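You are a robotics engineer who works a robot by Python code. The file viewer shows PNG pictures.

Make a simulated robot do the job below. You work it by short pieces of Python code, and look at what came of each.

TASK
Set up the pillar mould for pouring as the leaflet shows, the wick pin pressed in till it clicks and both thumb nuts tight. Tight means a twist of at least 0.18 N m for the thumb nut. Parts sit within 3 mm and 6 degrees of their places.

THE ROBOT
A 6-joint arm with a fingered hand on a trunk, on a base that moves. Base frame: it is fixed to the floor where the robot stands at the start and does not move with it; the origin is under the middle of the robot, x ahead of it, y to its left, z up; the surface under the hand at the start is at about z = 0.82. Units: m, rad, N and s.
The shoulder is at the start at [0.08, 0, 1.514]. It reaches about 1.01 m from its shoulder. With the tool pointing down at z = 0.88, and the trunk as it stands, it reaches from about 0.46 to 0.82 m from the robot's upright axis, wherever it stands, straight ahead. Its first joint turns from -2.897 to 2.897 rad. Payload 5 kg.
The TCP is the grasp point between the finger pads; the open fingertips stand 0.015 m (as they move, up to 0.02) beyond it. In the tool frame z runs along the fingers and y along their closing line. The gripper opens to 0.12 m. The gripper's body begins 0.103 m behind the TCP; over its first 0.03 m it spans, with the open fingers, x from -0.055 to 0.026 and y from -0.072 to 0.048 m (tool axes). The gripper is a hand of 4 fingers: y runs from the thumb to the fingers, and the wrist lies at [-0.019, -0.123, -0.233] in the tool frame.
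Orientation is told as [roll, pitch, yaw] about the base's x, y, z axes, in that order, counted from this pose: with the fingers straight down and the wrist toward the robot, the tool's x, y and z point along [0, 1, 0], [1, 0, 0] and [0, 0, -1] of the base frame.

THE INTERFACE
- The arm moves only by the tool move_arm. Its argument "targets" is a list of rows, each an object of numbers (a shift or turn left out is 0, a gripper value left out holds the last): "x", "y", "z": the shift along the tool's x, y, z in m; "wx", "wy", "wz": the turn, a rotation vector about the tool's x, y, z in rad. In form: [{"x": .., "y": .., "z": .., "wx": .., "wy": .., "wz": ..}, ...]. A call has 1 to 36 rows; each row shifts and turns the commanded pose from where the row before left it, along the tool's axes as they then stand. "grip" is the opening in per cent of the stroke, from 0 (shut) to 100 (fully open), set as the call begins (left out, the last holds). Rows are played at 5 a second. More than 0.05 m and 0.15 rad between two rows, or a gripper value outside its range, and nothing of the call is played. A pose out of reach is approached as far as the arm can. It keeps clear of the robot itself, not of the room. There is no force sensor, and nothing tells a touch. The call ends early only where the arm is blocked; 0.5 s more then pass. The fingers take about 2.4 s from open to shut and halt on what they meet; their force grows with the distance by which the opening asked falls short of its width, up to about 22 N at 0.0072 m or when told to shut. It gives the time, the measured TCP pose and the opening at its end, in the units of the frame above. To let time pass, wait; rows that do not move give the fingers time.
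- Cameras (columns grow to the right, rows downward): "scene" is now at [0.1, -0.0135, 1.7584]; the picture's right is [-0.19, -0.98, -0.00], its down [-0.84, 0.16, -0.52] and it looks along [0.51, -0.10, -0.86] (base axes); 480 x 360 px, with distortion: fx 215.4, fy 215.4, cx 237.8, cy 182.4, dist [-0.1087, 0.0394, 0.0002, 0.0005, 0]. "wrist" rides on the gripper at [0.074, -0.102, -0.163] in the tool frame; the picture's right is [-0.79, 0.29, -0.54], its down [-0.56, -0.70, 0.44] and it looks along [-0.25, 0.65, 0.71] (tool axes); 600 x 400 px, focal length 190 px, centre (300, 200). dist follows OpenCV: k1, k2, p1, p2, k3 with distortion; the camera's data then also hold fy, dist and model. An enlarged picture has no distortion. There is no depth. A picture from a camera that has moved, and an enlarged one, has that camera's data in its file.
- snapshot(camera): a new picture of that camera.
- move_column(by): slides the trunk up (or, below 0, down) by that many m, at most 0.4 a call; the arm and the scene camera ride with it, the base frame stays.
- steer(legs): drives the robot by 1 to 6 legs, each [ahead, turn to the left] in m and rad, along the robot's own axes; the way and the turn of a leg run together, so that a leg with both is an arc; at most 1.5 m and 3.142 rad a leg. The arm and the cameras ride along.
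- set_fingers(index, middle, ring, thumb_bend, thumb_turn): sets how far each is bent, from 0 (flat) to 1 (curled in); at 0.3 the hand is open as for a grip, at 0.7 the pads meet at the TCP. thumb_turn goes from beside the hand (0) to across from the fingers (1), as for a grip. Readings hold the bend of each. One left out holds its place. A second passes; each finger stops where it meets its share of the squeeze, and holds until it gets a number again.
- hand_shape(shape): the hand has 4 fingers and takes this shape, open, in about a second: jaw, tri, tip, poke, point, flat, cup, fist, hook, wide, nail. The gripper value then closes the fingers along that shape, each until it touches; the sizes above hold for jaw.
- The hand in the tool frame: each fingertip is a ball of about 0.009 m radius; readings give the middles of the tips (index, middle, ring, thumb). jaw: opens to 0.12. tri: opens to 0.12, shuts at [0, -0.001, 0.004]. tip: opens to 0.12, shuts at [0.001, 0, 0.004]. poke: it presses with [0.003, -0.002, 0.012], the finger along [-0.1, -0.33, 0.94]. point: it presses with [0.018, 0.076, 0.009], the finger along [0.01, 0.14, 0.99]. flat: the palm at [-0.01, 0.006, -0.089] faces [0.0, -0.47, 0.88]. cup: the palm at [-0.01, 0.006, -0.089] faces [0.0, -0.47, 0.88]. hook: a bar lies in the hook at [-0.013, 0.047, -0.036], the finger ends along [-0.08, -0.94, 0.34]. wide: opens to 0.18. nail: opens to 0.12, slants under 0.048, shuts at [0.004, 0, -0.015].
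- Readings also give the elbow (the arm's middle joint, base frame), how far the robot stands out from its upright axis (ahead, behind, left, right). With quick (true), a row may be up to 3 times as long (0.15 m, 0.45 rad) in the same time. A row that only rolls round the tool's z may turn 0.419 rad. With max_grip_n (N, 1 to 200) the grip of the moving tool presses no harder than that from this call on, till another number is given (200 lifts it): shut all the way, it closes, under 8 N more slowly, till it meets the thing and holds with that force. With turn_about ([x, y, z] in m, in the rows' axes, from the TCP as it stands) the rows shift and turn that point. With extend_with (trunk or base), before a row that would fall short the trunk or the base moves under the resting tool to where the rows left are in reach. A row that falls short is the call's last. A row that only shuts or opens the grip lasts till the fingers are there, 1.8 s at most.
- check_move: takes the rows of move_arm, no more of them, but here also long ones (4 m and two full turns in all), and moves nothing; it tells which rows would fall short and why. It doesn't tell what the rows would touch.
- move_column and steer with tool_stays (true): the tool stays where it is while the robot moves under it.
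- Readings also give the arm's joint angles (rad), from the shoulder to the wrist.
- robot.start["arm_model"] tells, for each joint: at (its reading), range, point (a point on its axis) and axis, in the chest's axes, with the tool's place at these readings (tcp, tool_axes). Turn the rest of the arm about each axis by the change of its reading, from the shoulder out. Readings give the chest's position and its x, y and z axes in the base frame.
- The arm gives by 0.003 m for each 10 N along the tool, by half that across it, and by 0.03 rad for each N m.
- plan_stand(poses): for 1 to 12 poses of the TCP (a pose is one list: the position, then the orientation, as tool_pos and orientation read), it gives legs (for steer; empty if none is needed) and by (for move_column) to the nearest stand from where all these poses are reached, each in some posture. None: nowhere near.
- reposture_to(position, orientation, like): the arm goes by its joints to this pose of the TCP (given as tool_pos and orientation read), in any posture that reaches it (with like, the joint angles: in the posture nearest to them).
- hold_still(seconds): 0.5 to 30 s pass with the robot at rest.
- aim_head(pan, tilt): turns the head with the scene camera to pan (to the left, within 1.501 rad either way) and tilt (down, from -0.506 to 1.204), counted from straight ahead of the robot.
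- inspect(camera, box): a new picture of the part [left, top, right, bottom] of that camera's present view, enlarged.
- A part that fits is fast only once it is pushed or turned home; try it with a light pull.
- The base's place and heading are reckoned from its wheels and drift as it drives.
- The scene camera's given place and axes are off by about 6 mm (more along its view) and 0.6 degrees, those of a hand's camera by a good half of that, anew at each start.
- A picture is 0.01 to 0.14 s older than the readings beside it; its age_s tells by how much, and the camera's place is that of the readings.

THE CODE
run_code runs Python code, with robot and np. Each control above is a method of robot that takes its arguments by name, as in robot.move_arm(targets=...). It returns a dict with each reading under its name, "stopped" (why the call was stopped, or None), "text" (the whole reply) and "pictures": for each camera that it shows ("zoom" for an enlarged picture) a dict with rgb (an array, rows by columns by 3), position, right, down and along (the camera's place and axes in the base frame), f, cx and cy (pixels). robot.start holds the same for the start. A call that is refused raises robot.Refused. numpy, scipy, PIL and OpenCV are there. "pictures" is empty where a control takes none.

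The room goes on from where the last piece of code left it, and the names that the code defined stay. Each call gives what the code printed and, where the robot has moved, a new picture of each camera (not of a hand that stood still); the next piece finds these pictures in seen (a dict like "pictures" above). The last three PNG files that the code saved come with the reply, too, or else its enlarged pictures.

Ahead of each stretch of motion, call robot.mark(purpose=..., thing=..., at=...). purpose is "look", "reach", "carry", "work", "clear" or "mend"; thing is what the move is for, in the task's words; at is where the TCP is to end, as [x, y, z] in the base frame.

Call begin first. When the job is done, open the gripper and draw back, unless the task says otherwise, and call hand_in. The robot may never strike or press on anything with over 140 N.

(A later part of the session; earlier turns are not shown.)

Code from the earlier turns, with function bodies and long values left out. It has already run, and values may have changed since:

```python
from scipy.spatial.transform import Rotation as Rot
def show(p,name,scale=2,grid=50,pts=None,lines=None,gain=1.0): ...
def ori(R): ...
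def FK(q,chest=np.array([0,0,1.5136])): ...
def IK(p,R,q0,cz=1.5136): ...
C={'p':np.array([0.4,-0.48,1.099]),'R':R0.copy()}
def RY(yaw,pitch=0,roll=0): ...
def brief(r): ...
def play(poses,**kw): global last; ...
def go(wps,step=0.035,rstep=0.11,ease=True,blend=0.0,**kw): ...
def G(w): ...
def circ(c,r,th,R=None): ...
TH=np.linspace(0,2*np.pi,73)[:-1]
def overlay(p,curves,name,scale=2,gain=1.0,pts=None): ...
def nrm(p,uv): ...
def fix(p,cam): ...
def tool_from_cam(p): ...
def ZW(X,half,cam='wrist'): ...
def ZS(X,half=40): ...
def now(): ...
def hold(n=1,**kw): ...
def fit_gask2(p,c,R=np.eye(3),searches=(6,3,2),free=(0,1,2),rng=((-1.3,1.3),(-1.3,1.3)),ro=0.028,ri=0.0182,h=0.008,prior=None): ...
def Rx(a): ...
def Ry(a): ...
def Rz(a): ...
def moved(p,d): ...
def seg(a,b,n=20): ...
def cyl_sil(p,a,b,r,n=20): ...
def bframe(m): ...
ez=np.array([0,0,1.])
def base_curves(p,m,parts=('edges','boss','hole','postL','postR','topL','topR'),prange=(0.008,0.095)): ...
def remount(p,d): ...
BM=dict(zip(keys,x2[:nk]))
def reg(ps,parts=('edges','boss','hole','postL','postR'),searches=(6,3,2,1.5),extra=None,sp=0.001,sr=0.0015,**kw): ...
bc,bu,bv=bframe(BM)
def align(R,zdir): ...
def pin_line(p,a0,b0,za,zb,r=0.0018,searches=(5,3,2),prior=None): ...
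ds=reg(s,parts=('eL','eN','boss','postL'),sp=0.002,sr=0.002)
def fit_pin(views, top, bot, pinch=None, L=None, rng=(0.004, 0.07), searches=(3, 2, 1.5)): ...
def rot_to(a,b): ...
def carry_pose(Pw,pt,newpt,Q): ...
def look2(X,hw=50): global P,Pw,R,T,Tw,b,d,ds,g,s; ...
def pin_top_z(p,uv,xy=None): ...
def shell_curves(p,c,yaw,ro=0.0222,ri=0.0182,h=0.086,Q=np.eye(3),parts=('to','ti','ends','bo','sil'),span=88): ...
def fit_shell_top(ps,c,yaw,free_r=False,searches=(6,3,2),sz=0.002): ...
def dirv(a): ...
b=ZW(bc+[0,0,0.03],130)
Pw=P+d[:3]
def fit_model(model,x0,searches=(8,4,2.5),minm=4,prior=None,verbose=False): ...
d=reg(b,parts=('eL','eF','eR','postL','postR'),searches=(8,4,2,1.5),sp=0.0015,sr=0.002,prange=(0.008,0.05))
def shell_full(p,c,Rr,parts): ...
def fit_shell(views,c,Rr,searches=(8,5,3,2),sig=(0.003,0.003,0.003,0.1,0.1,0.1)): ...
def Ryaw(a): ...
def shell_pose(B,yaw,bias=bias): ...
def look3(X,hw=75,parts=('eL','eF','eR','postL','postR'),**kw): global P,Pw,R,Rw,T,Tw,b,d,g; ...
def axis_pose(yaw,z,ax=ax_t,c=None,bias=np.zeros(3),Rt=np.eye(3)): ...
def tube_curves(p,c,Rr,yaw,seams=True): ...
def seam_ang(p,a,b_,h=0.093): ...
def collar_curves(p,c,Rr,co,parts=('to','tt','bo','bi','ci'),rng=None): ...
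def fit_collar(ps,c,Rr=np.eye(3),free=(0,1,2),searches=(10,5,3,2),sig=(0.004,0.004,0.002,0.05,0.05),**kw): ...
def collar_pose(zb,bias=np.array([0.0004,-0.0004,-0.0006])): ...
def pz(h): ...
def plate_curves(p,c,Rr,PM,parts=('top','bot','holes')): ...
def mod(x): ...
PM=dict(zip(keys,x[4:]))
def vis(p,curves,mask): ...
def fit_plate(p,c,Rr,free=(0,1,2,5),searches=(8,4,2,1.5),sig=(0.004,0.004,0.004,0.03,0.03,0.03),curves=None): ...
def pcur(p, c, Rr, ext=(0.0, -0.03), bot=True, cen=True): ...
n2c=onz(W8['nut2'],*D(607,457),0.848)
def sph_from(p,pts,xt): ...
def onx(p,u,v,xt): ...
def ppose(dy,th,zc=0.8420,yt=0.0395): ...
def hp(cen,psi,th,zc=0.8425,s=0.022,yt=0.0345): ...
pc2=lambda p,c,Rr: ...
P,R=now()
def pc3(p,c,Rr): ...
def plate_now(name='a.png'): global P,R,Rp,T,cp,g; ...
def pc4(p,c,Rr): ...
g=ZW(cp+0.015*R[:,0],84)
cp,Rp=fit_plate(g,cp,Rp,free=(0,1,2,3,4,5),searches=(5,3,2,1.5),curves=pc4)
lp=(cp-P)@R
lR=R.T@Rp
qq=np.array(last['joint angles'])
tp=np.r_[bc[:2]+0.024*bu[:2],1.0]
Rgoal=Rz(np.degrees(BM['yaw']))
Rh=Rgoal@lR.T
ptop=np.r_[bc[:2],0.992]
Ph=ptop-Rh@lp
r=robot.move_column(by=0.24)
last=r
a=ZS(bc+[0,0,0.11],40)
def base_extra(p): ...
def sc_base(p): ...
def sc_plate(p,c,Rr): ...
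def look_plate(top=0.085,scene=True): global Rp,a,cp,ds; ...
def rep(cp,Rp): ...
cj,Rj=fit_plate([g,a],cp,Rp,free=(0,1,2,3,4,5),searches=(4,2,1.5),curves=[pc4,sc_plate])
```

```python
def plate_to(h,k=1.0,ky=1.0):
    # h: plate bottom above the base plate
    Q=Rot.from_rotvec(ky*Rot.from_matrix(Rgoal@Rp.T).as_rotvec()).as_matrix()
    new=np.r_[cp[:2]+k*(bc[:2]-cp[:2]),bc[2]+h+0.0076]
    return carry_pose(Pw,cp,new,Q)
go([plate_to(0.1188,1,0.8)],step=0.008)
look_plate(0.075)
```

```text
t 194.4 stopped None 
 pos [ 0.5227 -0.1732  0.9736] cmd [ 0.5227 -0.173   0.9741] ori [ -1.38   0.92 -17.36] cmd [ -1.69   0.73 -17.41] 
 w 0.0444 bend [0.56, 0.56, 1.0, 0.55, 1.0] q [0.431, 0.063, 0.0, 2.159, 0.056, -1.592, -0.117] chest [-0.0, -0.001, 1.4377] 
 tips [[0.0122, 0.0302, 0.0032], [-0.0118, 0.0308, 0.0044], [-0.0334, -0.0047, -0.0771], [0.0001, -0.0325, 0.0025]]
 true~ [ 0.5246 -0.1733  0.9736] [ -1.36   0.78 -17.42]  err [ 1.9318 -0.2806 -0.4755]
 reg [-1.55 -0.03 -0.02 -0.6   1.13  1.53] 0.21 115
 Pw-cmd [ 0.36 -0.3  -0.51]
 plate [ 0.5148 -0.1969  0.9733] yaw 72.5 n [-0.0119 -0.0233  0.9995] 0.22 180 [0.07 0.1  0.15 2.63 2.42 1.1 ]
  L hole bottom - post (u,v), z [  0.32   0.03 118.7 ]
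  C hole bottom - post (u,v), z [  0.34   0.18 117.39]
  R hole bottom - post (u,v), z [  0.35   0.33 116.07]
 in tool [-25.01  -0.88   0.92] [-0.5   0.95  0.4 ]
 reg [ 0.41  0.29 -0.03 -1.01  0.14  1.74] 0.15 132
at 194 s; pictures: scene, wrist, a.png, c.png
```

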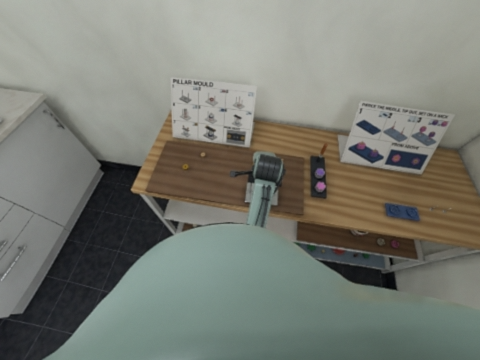

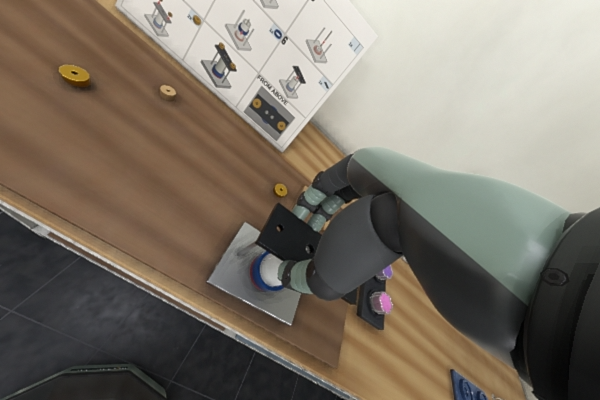

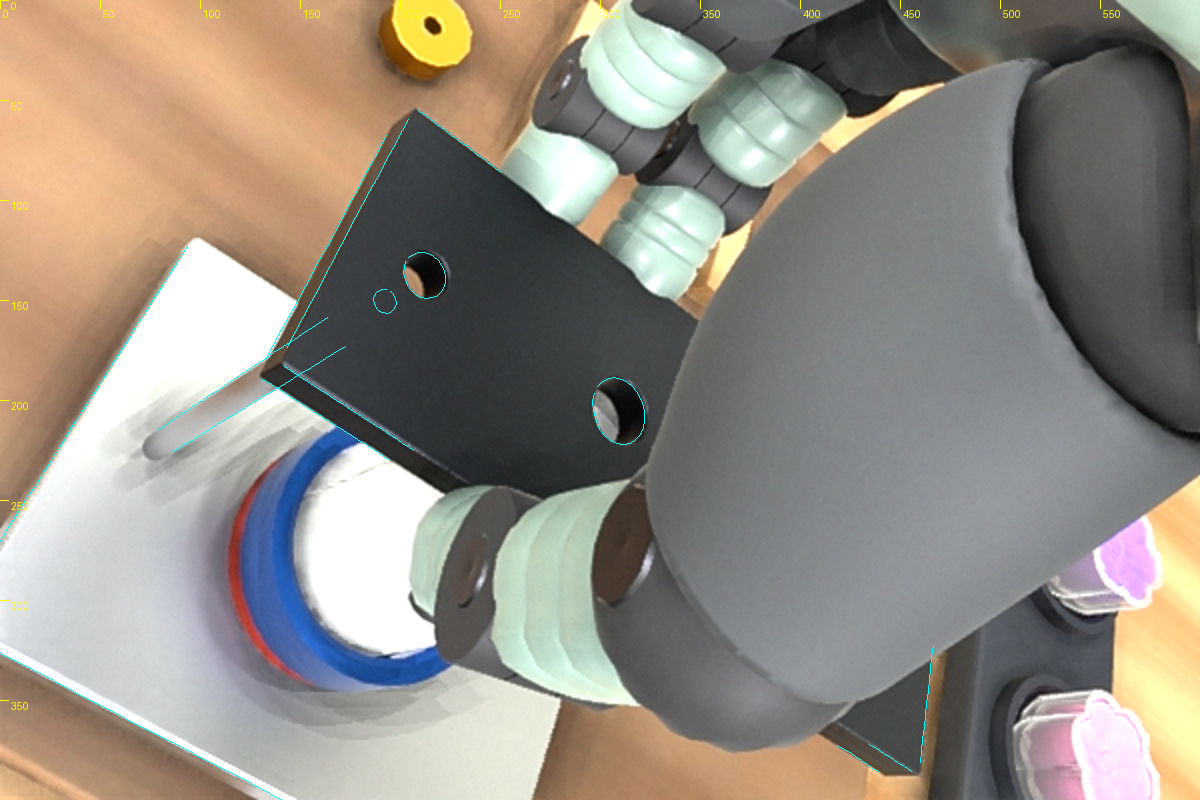

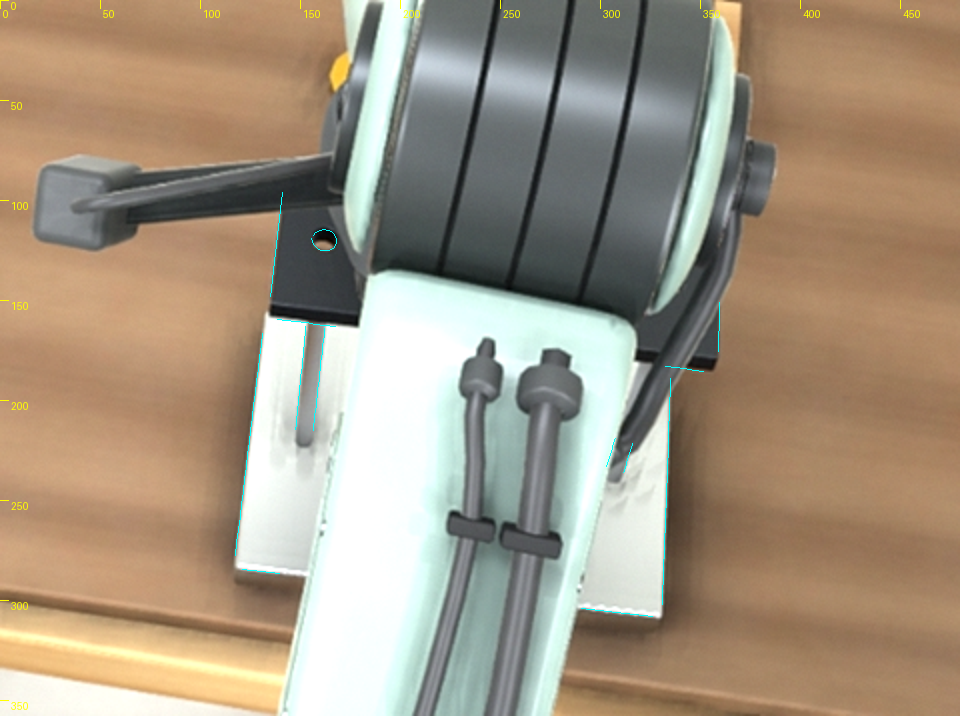

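```python
pp,RR=plate_to(0.1085,0.6,0.5)
go([(pp,RR)],step=0.004)
look_plate(0.06)
```

```text
t 195.5 stopped None 
 pos [ 0.5217 -0.1727  0.9641] cmd [ 0.5226 -0.1731  0.9649] ori [ -2.23   0.86 -17.36] cmd [ -2.42   0.86 -17.51] 
 w 0.0436 bend [0.56, 0.56, 1.0, 0.55, 1.0] q [0.424, 0.047, 0.0, 2.147, 0.042, -1.564, -0.122] chest [-0.0004, -0.0009, 1.4378] 
 tips [[0.0122, 0.0302, 0.0032], [-0.0118, 0.0308, 0.0044], [-0.0334, -0.0047, -0.0771], [-0.0004, -0.033, 0.0036]]
 true~ [ 0.522  -0.1727  0.9648] [ -2.2    0.63 -17.37]  err [-0.6026  0.3419 -0.0669]
 reg [-0.15 -0.69  0.2  -0.71  0.72  1.07] 0.19 114
 Pw-cmd [-0.75 -0.39  0.16]
 plate [ 0.5122 -0.1966  0.9692] yaw 72.62 n [ 0.0024 -0.0178  0.9997] 0.69 170 [0.1  0.13 0.2  3.43 3.27 1.5 ]
  L hole bottom - post (u,v), z [ -0.23  -2.76 114.11]
  C hole bottom - post (u,v), z [ -0.22  -2.5  113.29]
  R hole bottom - post (u,v), z [ -0.2   -2.24 112.47]
 in tool [-25.13  -2.44  -3.13] [0.35 1.24 0.28]
 reg [ 0.34  0.28  0.18 -0.89  0.11  1.41] 0.15 129
at 196 s; pictures: scene, wrist, a.png, c.png
```

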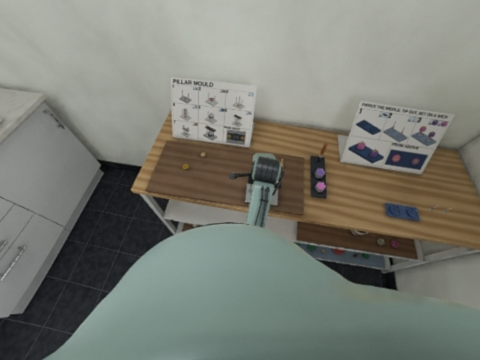

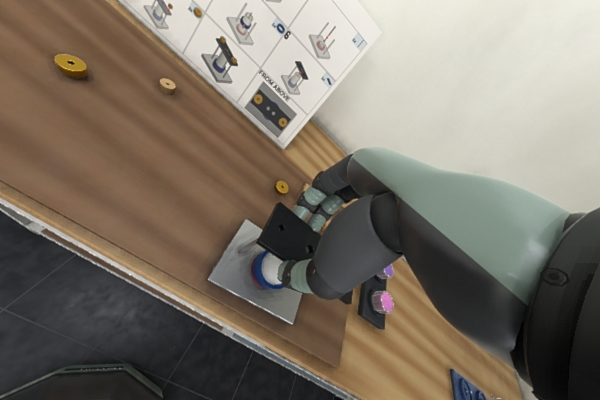

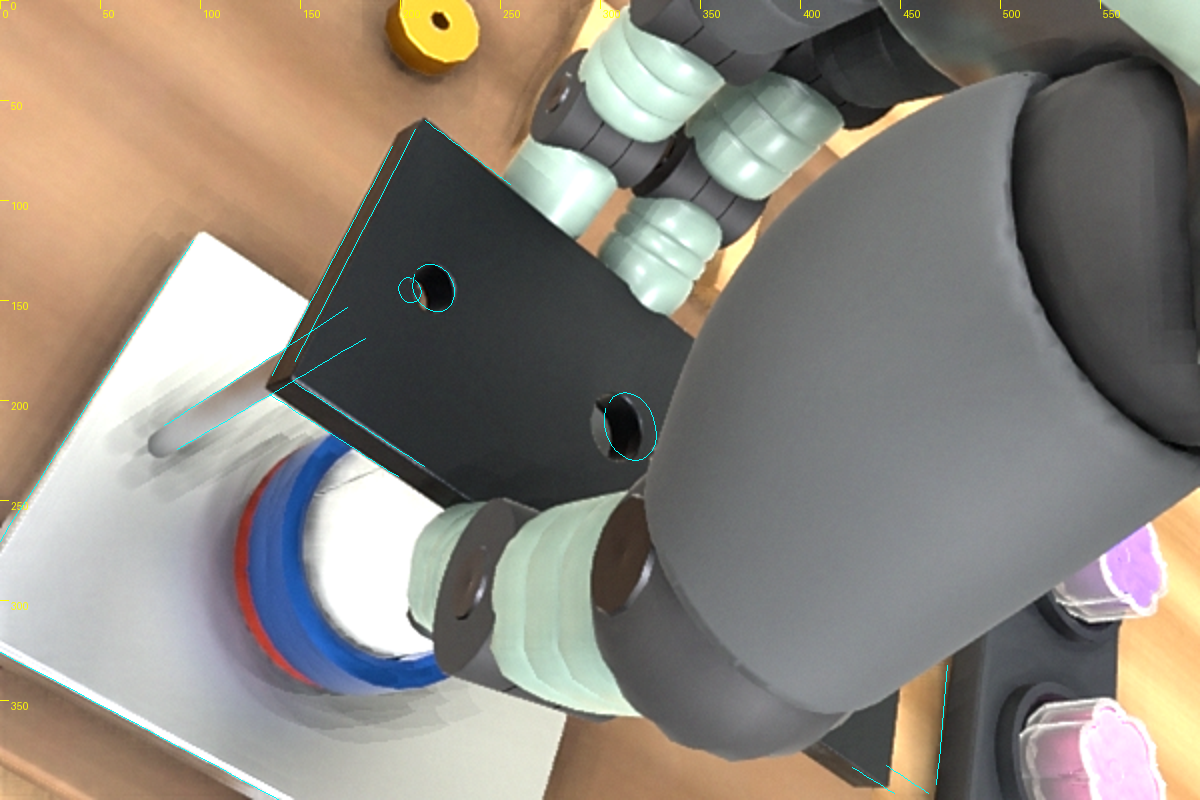

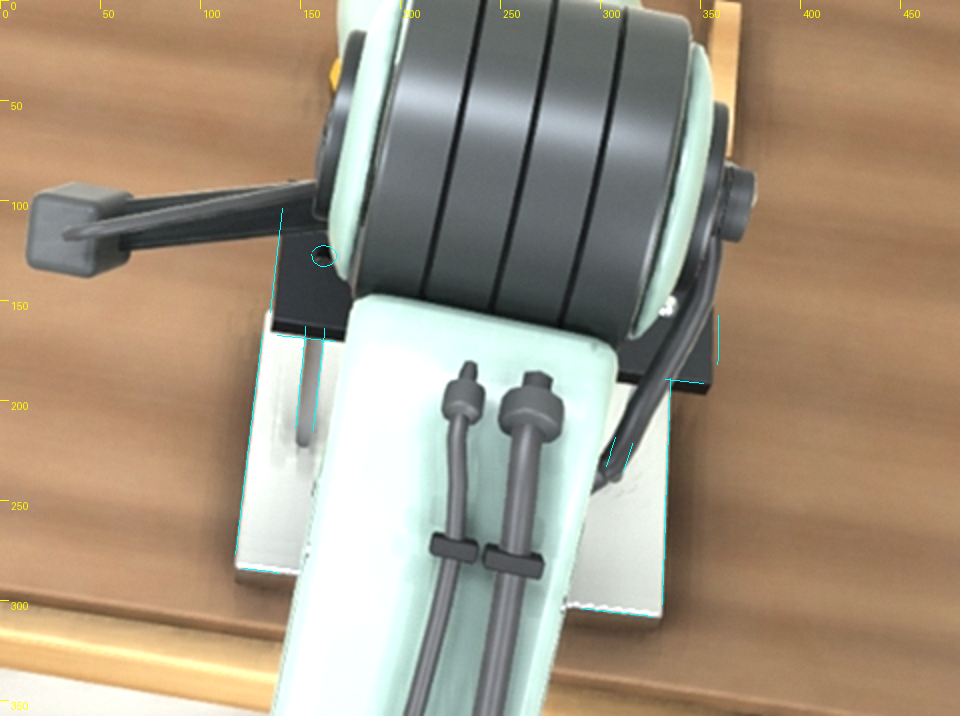

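```python
Rt=Rot.from_rotvec(np.radians(-5)*bv).as_matrix()@Rgoal
if (Rt[:,0][2]<0): Rt=Rot.from_rotvec(np.radians(5)*bv).as_matrix()@Rgoal
cp,Rp=fit_plate([g,a],np.r_[bc[:2],bc[2]+0.1085+0.0076],Rt,free=(0,1,2,3,4,5),searches=(10,6,3,2,1.5),curves=[pc4,sc_plate]); rep(cp,Rp)
cp1,Rp1=fit_plate(g,cp,Rp,free=(0,1,2,3,4,5),searches=(3,2,1.5),curves=pc4); rep(cp1,Rp1)
overlay(g,pc4(g,cp,Rp)+base_curves(g,BM,('eL','eN','postL','topL')),'a.png',gain=1.8)
PL=bc+BM['s']*bu+BM['hp']*ez
z=moved(ZW(PL+0.004*ez,14),d); hL=cp+PM['s']*Rp[:,0]
overlay(z,[circ(hL,PM['rh'],TH,Rp),circ(hL-0.0076*Rp[:,2],PM['rh'],TH,Rp),circ(PL,BM['rt'],TH),circ(PL-0.001*ez,BM['rp'],TH)],'b.png',gain=2.5); show(z,'c.png',2,gain=2.5)
```

```text
plate [ 0.5134 -0.1972  0.9635] yaw 72.97 n [-0.0384 -0.0772  0.9963] 0.31 224 [0.06 0.08 0.12 2.1  2.18 1.08]
  L hole bottom - post (u,v), z [ -0.08  -1.57 112.04]
  C hole bottom - post (u,v), z [  0.11  -1.   107.64]
  R hole bottom - post (u,v), z [  0.31  -0.43 103.24]
 plate [ 0.5134 -0.1972  0.9634] yaw 72.93 n [-0.0401 -0.0754  0.9963] 0.29 179 [0.08 0.12 0.17 2.66 2.5  1.32]
  L hole bottom - post (u,v), z [ -0.13  -1.5  111.9 ]
  C hole bottom - post (u,v), z [  0.06  -0.96 107.56]
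  R hole bottom - post (u,v), z [  0.25  -0.42 103.23]
at 196 s; pictures: a.png, b.png, c.png
```

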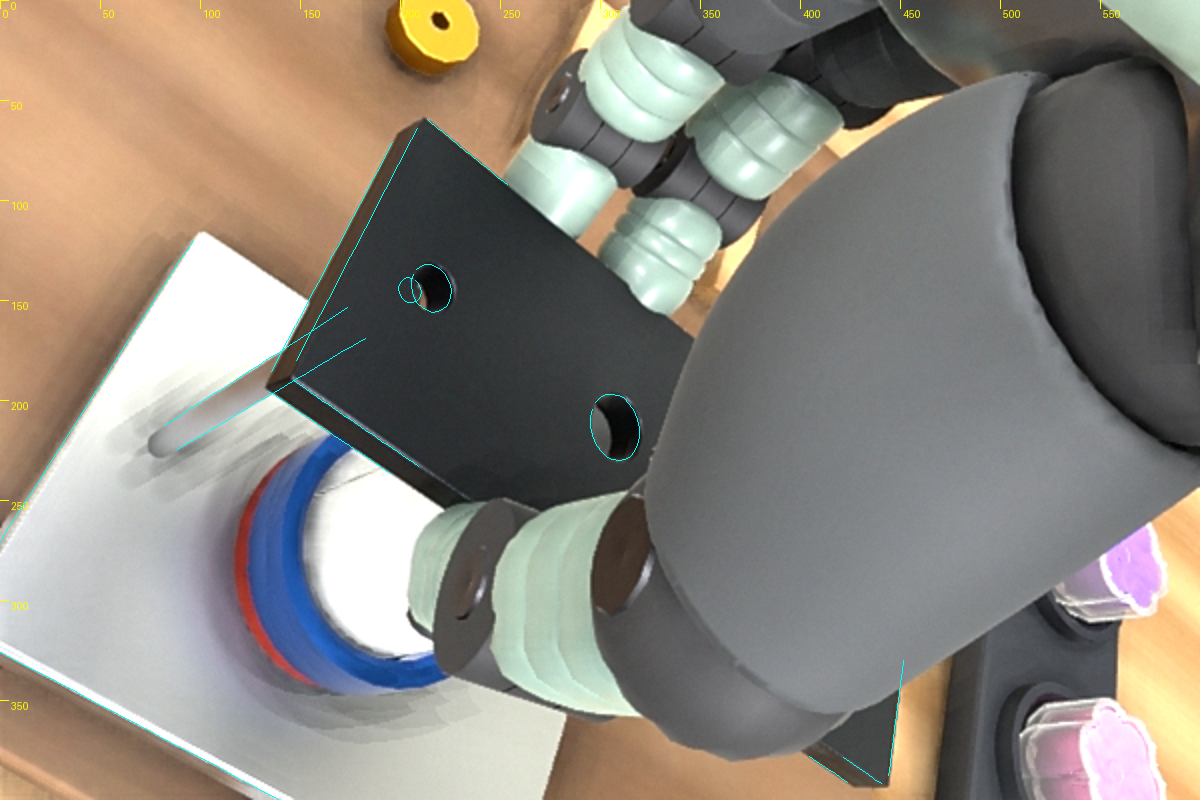

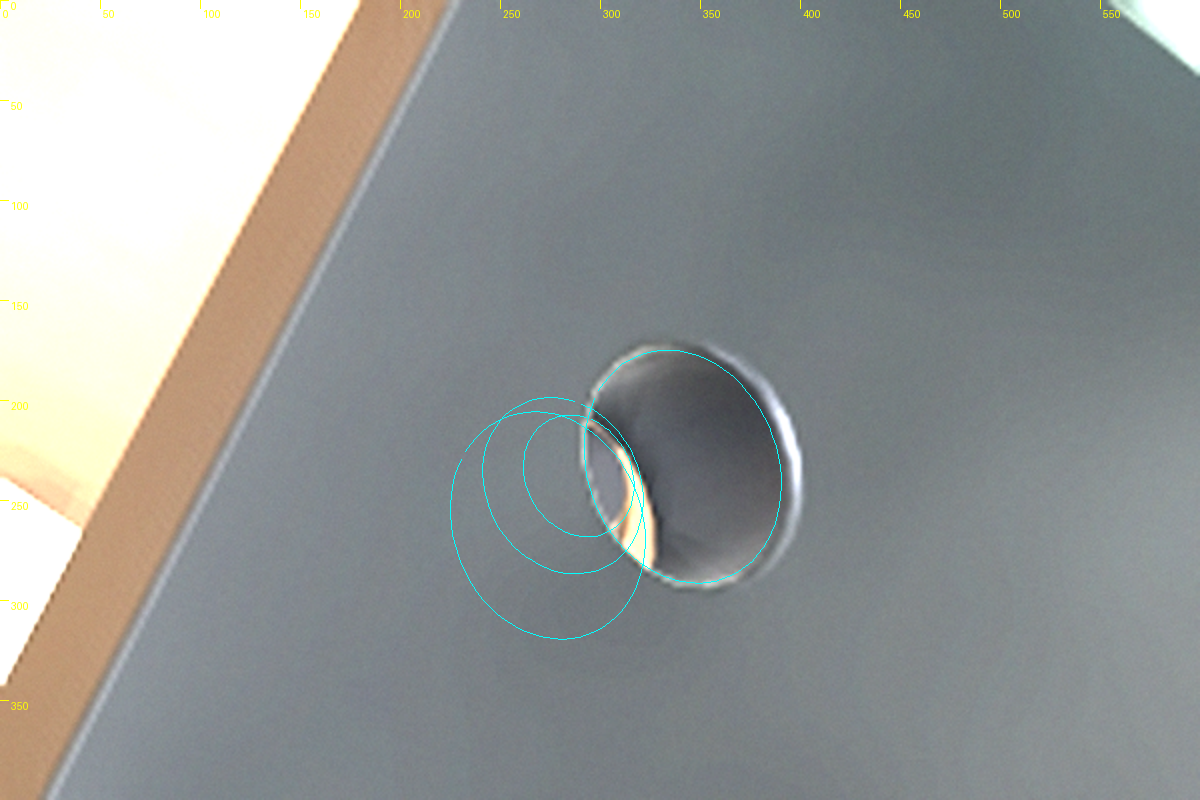

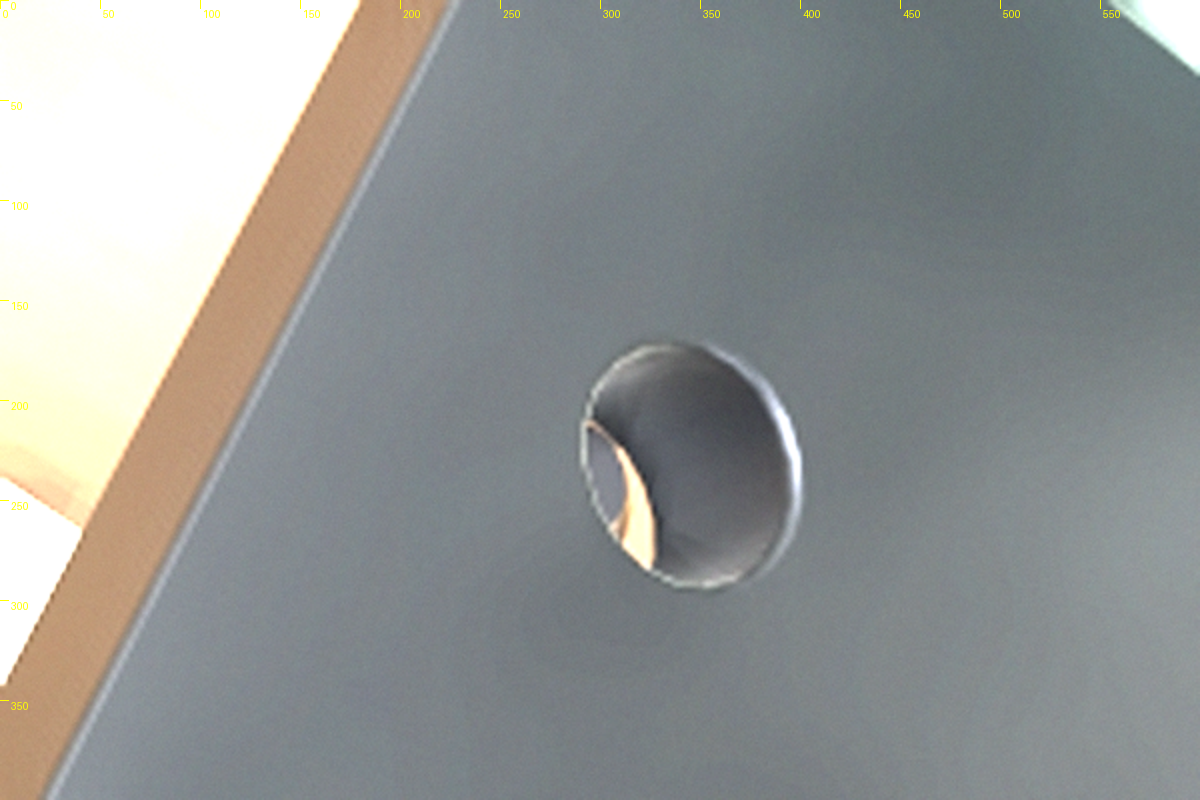

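```python
lp=(cp-Pw)@Rw; lR=Rw.T@Rp
Qf=Rot.from_matrix(Rgoal@Rp.T).as_rotvec()
p_a=carry_pose(Pw,cp,cp+0.0013*bv,Rz(-0.5))
Q=Rot.from_rotvec(0.75*Qf).as_matrix()
p_b=carry_pose(Pw,cp,cp+0.0012*bv-0.001*ez,Q)
p_m=carry_pose(Pw,cp,cp+0.0013*bv-0.0003*ez,Rot.from_rotvec(0.35*Qf).as_matrix()@Rz(-0.3))
play([p_a,p_a,p_m,p_b])
look_plate(0.05)
z=moved(ZW(PL+0.004*ez,14),d); show(z,'b.png',2,gain=2.5)
```

```text
t 196.8 stopped None 
 pos [ 0.5239 -0.1718  0.961 ] cmd [ 0.524  -0.1735  0.9623] ori [ -6.07   1.6  -17.93] cmd [ -6.08   1.44 -18.03] 
 w 0.0432 bend [0.56, 0.56, 1.0, 0.55, 1.0] q [0.374, 0.052, 0.0, 2.136, -0.051, -1.566, -0.112] chest [-0.0001, -0.0008, 1.4377] 
 tips [[0.0122, 0.0302, 0.0032], [-0.0117, 0.0302, 0.0043], [-0.0334, -0.0047, -0.0771], [-0.0004, -0.033, 0.0036]]
 true~ [ 0.5243 -0.1721  0.9612] [ -6.03   1.64 -18.06]  err [ 0.3313  1.3667 -1.0278]
 reg [-0.9  -1.36  0.3  -1.02  0.78  0.77] 0.17 108
 Pw-cmd [-0.6  -0.1  -0.66]
 plate [ 0.5148 -0.1971  0.9629] yaw 72.4 n [0.0127 0.0423 0.9989] 0.26 180 [0.07 0.11 0.15 2.81 2.56 1.  ]
  L hole bottom - post (u,v), z [ -0.41   0.13 104.67]
  C hole bottom - post (u,v), z [ -0.35   0.19 106.96]
  R hole bottom - post (u,v), z [ -0.29   0.26 109.25]
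 in tool [-25.03  -0.96   1.45] [-0.28 -3.57  0.01]
 reg [ 0.61 -0.17 -0.26  0.07 -0.34 -0.1 ] 0.15 77
at 197 s; pictures: scene, wrist, a.png, c.png, b.png
```

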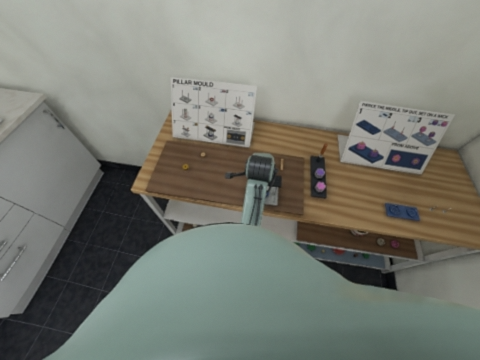

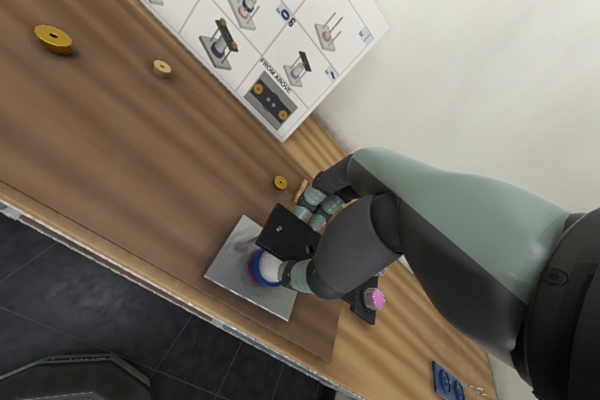

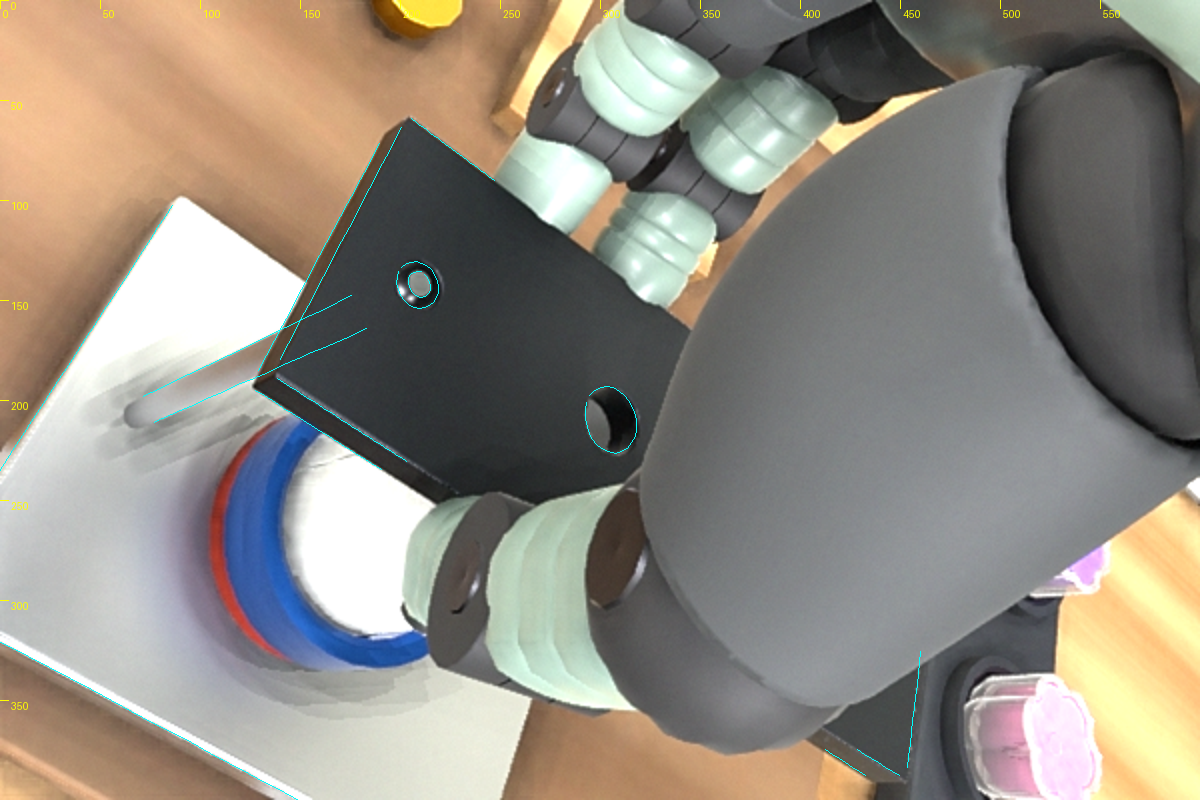

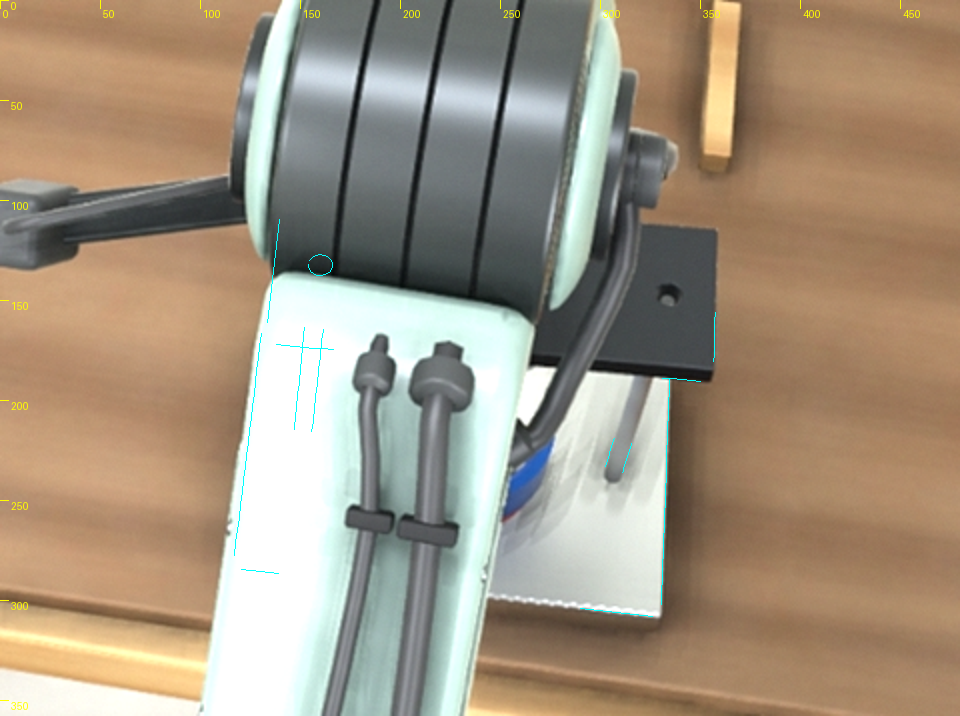

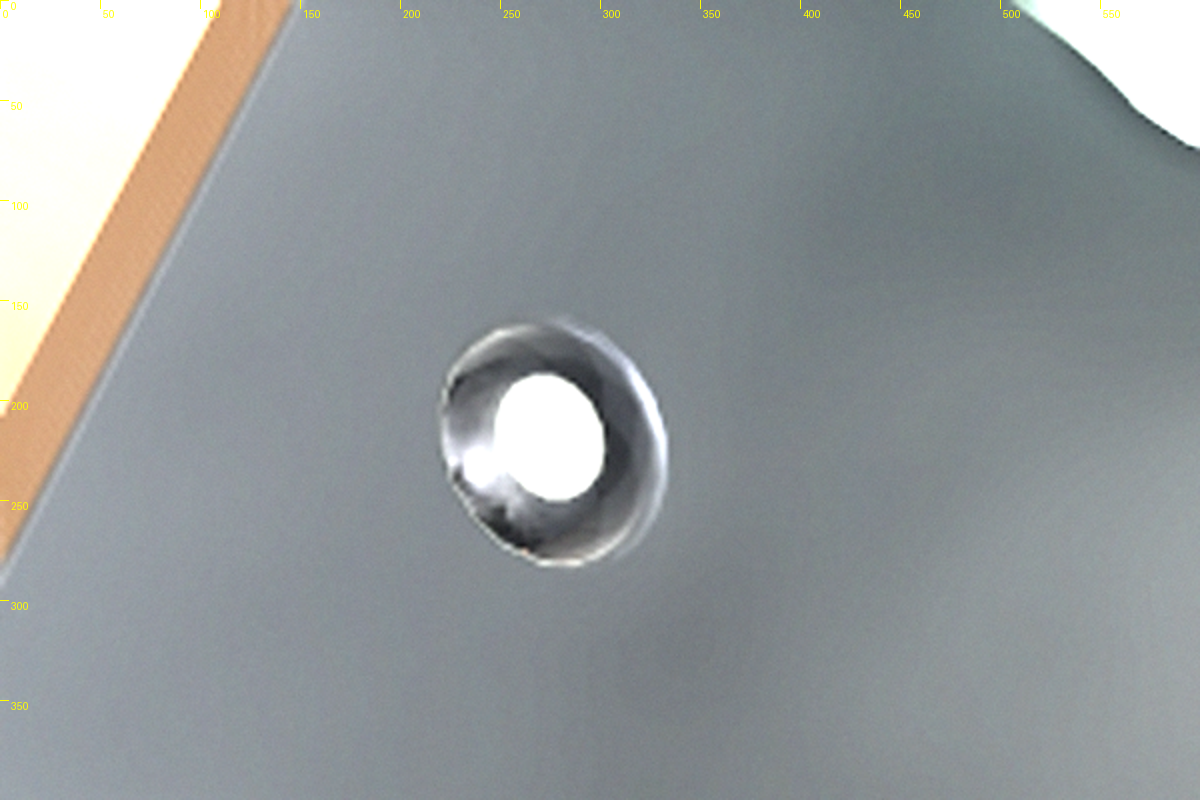

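```python
lp=(cp-Pw)@Rw; lR=Rw.T@Rp
p_a=plate_to(0.103,0.5,0.9); p_b=plate_to(0.0932,0.5,0.9)
go([p_a,p_b],step=0.004,rstep=0.03)
look_plate(0.04,scene=False)
a=ZS(bc+[0,0,0.08],36); show(a,'c.png',2,gain=1.5)
```

```text
t 198.5 stopped None 
 pos [ 0.5253 -0.1727  0.9501] cmd [ 0.5239 -0.1734  0.9495] ori [ -4.01   1.55 -17.93] cmd [ -3.8    1.49 -18.04] 
 w 0.0433 bend [0.56, 0.56, 1.0, 0.55, 1.0] q [0.4, 0.04, 0.0, 2.108, -0.005, -1.529, -0.11] chest [-0.0005, -0.0008, 1.4376] 
 tips [[0.0122, 0.0302, 0.0032], [-0.0117, 0.0302, 0.0043], [-0.0334, -0.0047, -0.0771], [-0.0004, -0.033, 0.0036]]
 true~ [ 0.5244 -0.1741  0.9491] [ -3.84   1.54 -18.03]  err [ 0.4553 -0.728  -0.4059]
 reg [-0.57  0.42 -0.5  -0.73  1.35  0.64] 0.14 108
 Pw-cmd [-0.26 -0.38 -0.92]
 plate [ 0.5146 -0.1972  0.949 ] yaw 72.28 n [-0.0036  0.0062  0.9997] 0.25 180 [0.07 0.1  0.15 2.64 2.45 1.03]
  L hole bottom - post (u,v), z [-0.19  0.14 92.85]
  C hole bottom - post (u,v), z [-0.18  0.1  93.09]
  R hole bottom - post (u,v), z [-0.18  0.06 93.33]
 in tool [-25.01  -1.42   1.35] [-0.18  0.08  0.09]
at 198 s; pictures: scene, wrist, a.png, c.png
```

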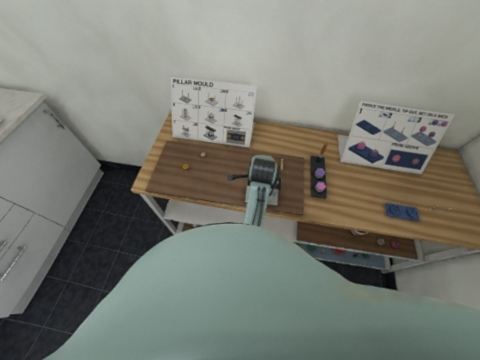

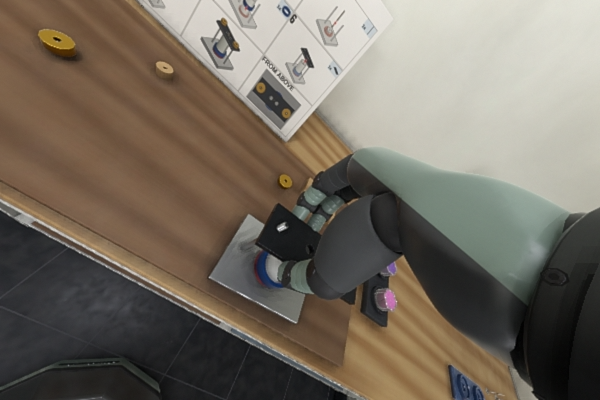

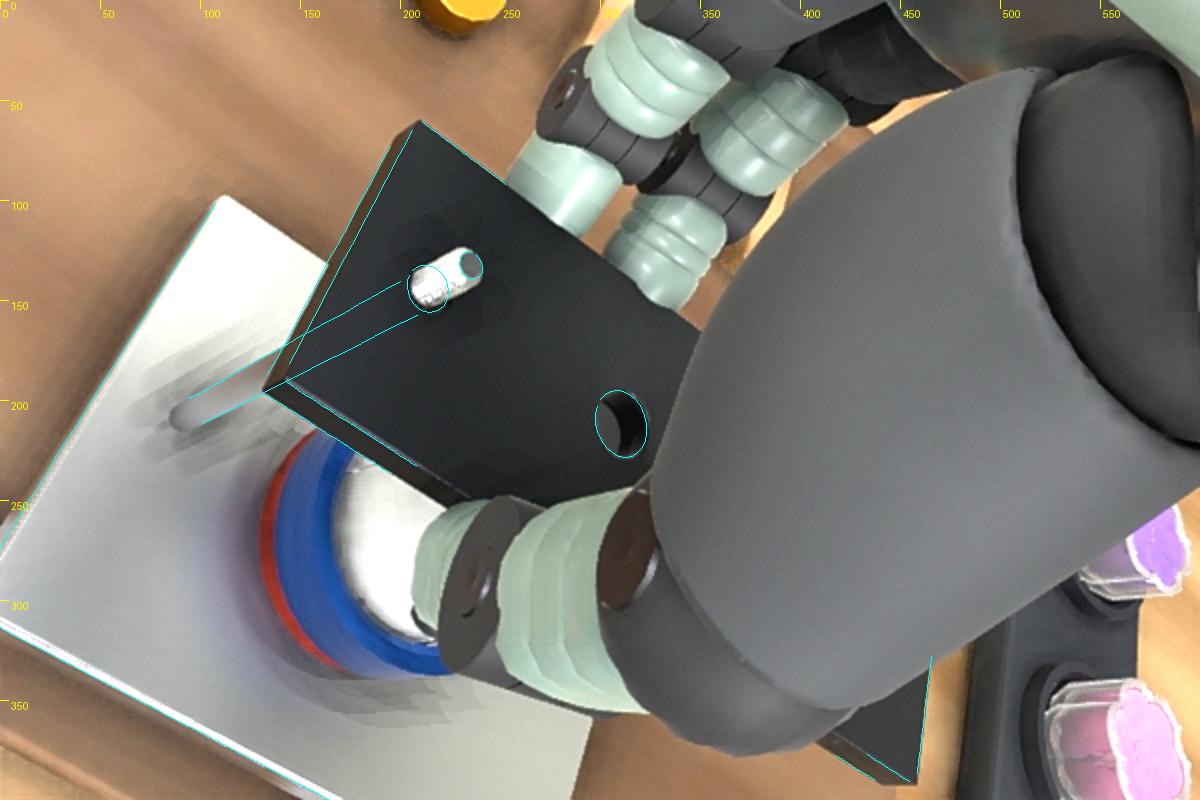

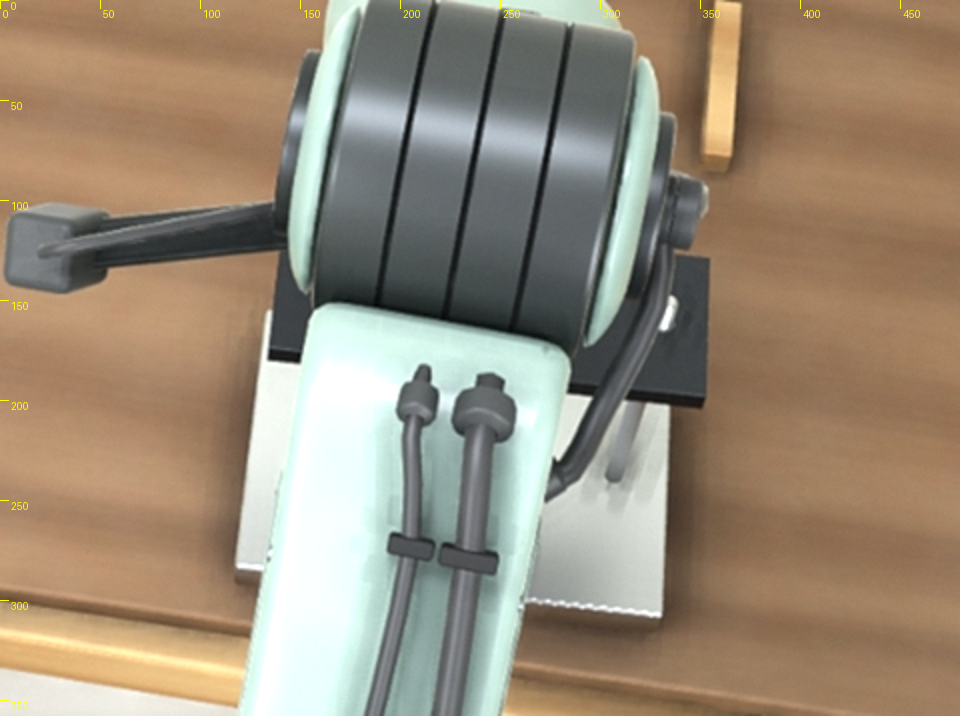

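```python
robot.mark(purpose='clear',thing='top plate',at=list(C['p']+[0,0,0.11]))
go([(C['p']-[0,0,0.0006],C['R'])])
hold(1,grip=G(0.062))
r=robot.move_column(by=0.11); last=r; C['p']=C['p']+[0,0,0.11]; brief(r)
look3(bc+[0,0,0.08],70,parts=('eL','eN'),extra=base_extra)
show(g,'a.png',2,gain=1.4)
n1=np.array([0.673,-0.2025,0.848])
W9=dict(nut1=moved(ZW(n1,14),d),nut2=moved(ZW(n2c,22),d))
show(W9['nut1'],'b.png',2); show(W9['nut2'],'c.png',2)
```

```text
t 198.9 stopped None 
 pos [ 0.5254 -0.1729  0.9497] cmd [ 0.5239 -0.1734  0.9489] ori [ -4.01   1.55 -17.93] cmd [ -3.8    1.49 -18.04] 
 w 0.0433 bend [0.56, 0.56, 1.0, 0.55, 1.0] q [0.4, 0.038, 0.0, 2.108, -0.003, -1.527, -0.11] chest [-0.0001, -0.0009, 1.4377] 
 tips [[0.0122, 0.0302, 0.0032], [-0.0117, 0.0302, 0.0043], [-0.0334, -0.0047, -0.0771], [-0.0004, -0.033, 0.0036]]
t 200.4 stopped None 
 pos [ 0.5253 -0.1729  0.9497] cmd [ 0.5239 -0.1734  0.9489] ori [ -4.01   1.55 -17.93] cmd [ -3.8    1.49 -18.04] 
 w 0.0619 bend [0.5, 0.5, 0.96, 0.49, 1.0] q [0.4, 0.038, 0.0, 2.108, -0.005, -1.527, -0.11] chest [-0.0003, -0.0009, 1.4377] 
 tips [[0.0121, 0.0402, 0.0041], [-0.0113, 0.0395, 0.0047], [-0.0325, -0.0084, -0.0663], [0.0005, -0.0404, 0.0022]]
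t 202.3 stopped None 
 pos [ 0.5236 -0.1727  1.0581] cmd [ 0.5239 -0.1734  1.0589] ori [ -4.01   1.55 -17.93] cmd [ -3.8    1.49 -18.04] 
 w 0.0619 bend [0.5, 0.5, 0.95, 0.49, 1.0] q [0.4, 0.037, 0.0, 2.103, -0.005, -1.518, -0.112] chest [0.0001, 0.0004, 1.5492] 
 tips [[0.0121, 0.0402, 0.0041], [-0.0113, 0.0395, 0.0047], [-0.0336, -0.0081, -0.0659], [0.0005, -0.0404, 0.0022]]
 true~ [ 0.5256 -0.1734  1.0583] [ -3.9    1.5  -17.97]  err [ 1.6367 -0.0042 -0.5825]
 reg [-2.13 -0.31 -1.31 -0.37  1.28  0.13] 0.16 75
 Pw-cmd [-0.68 -0.37 -1.94]
at 202 s; pictures: scene, wrist, a.png, b.png, c.png
```

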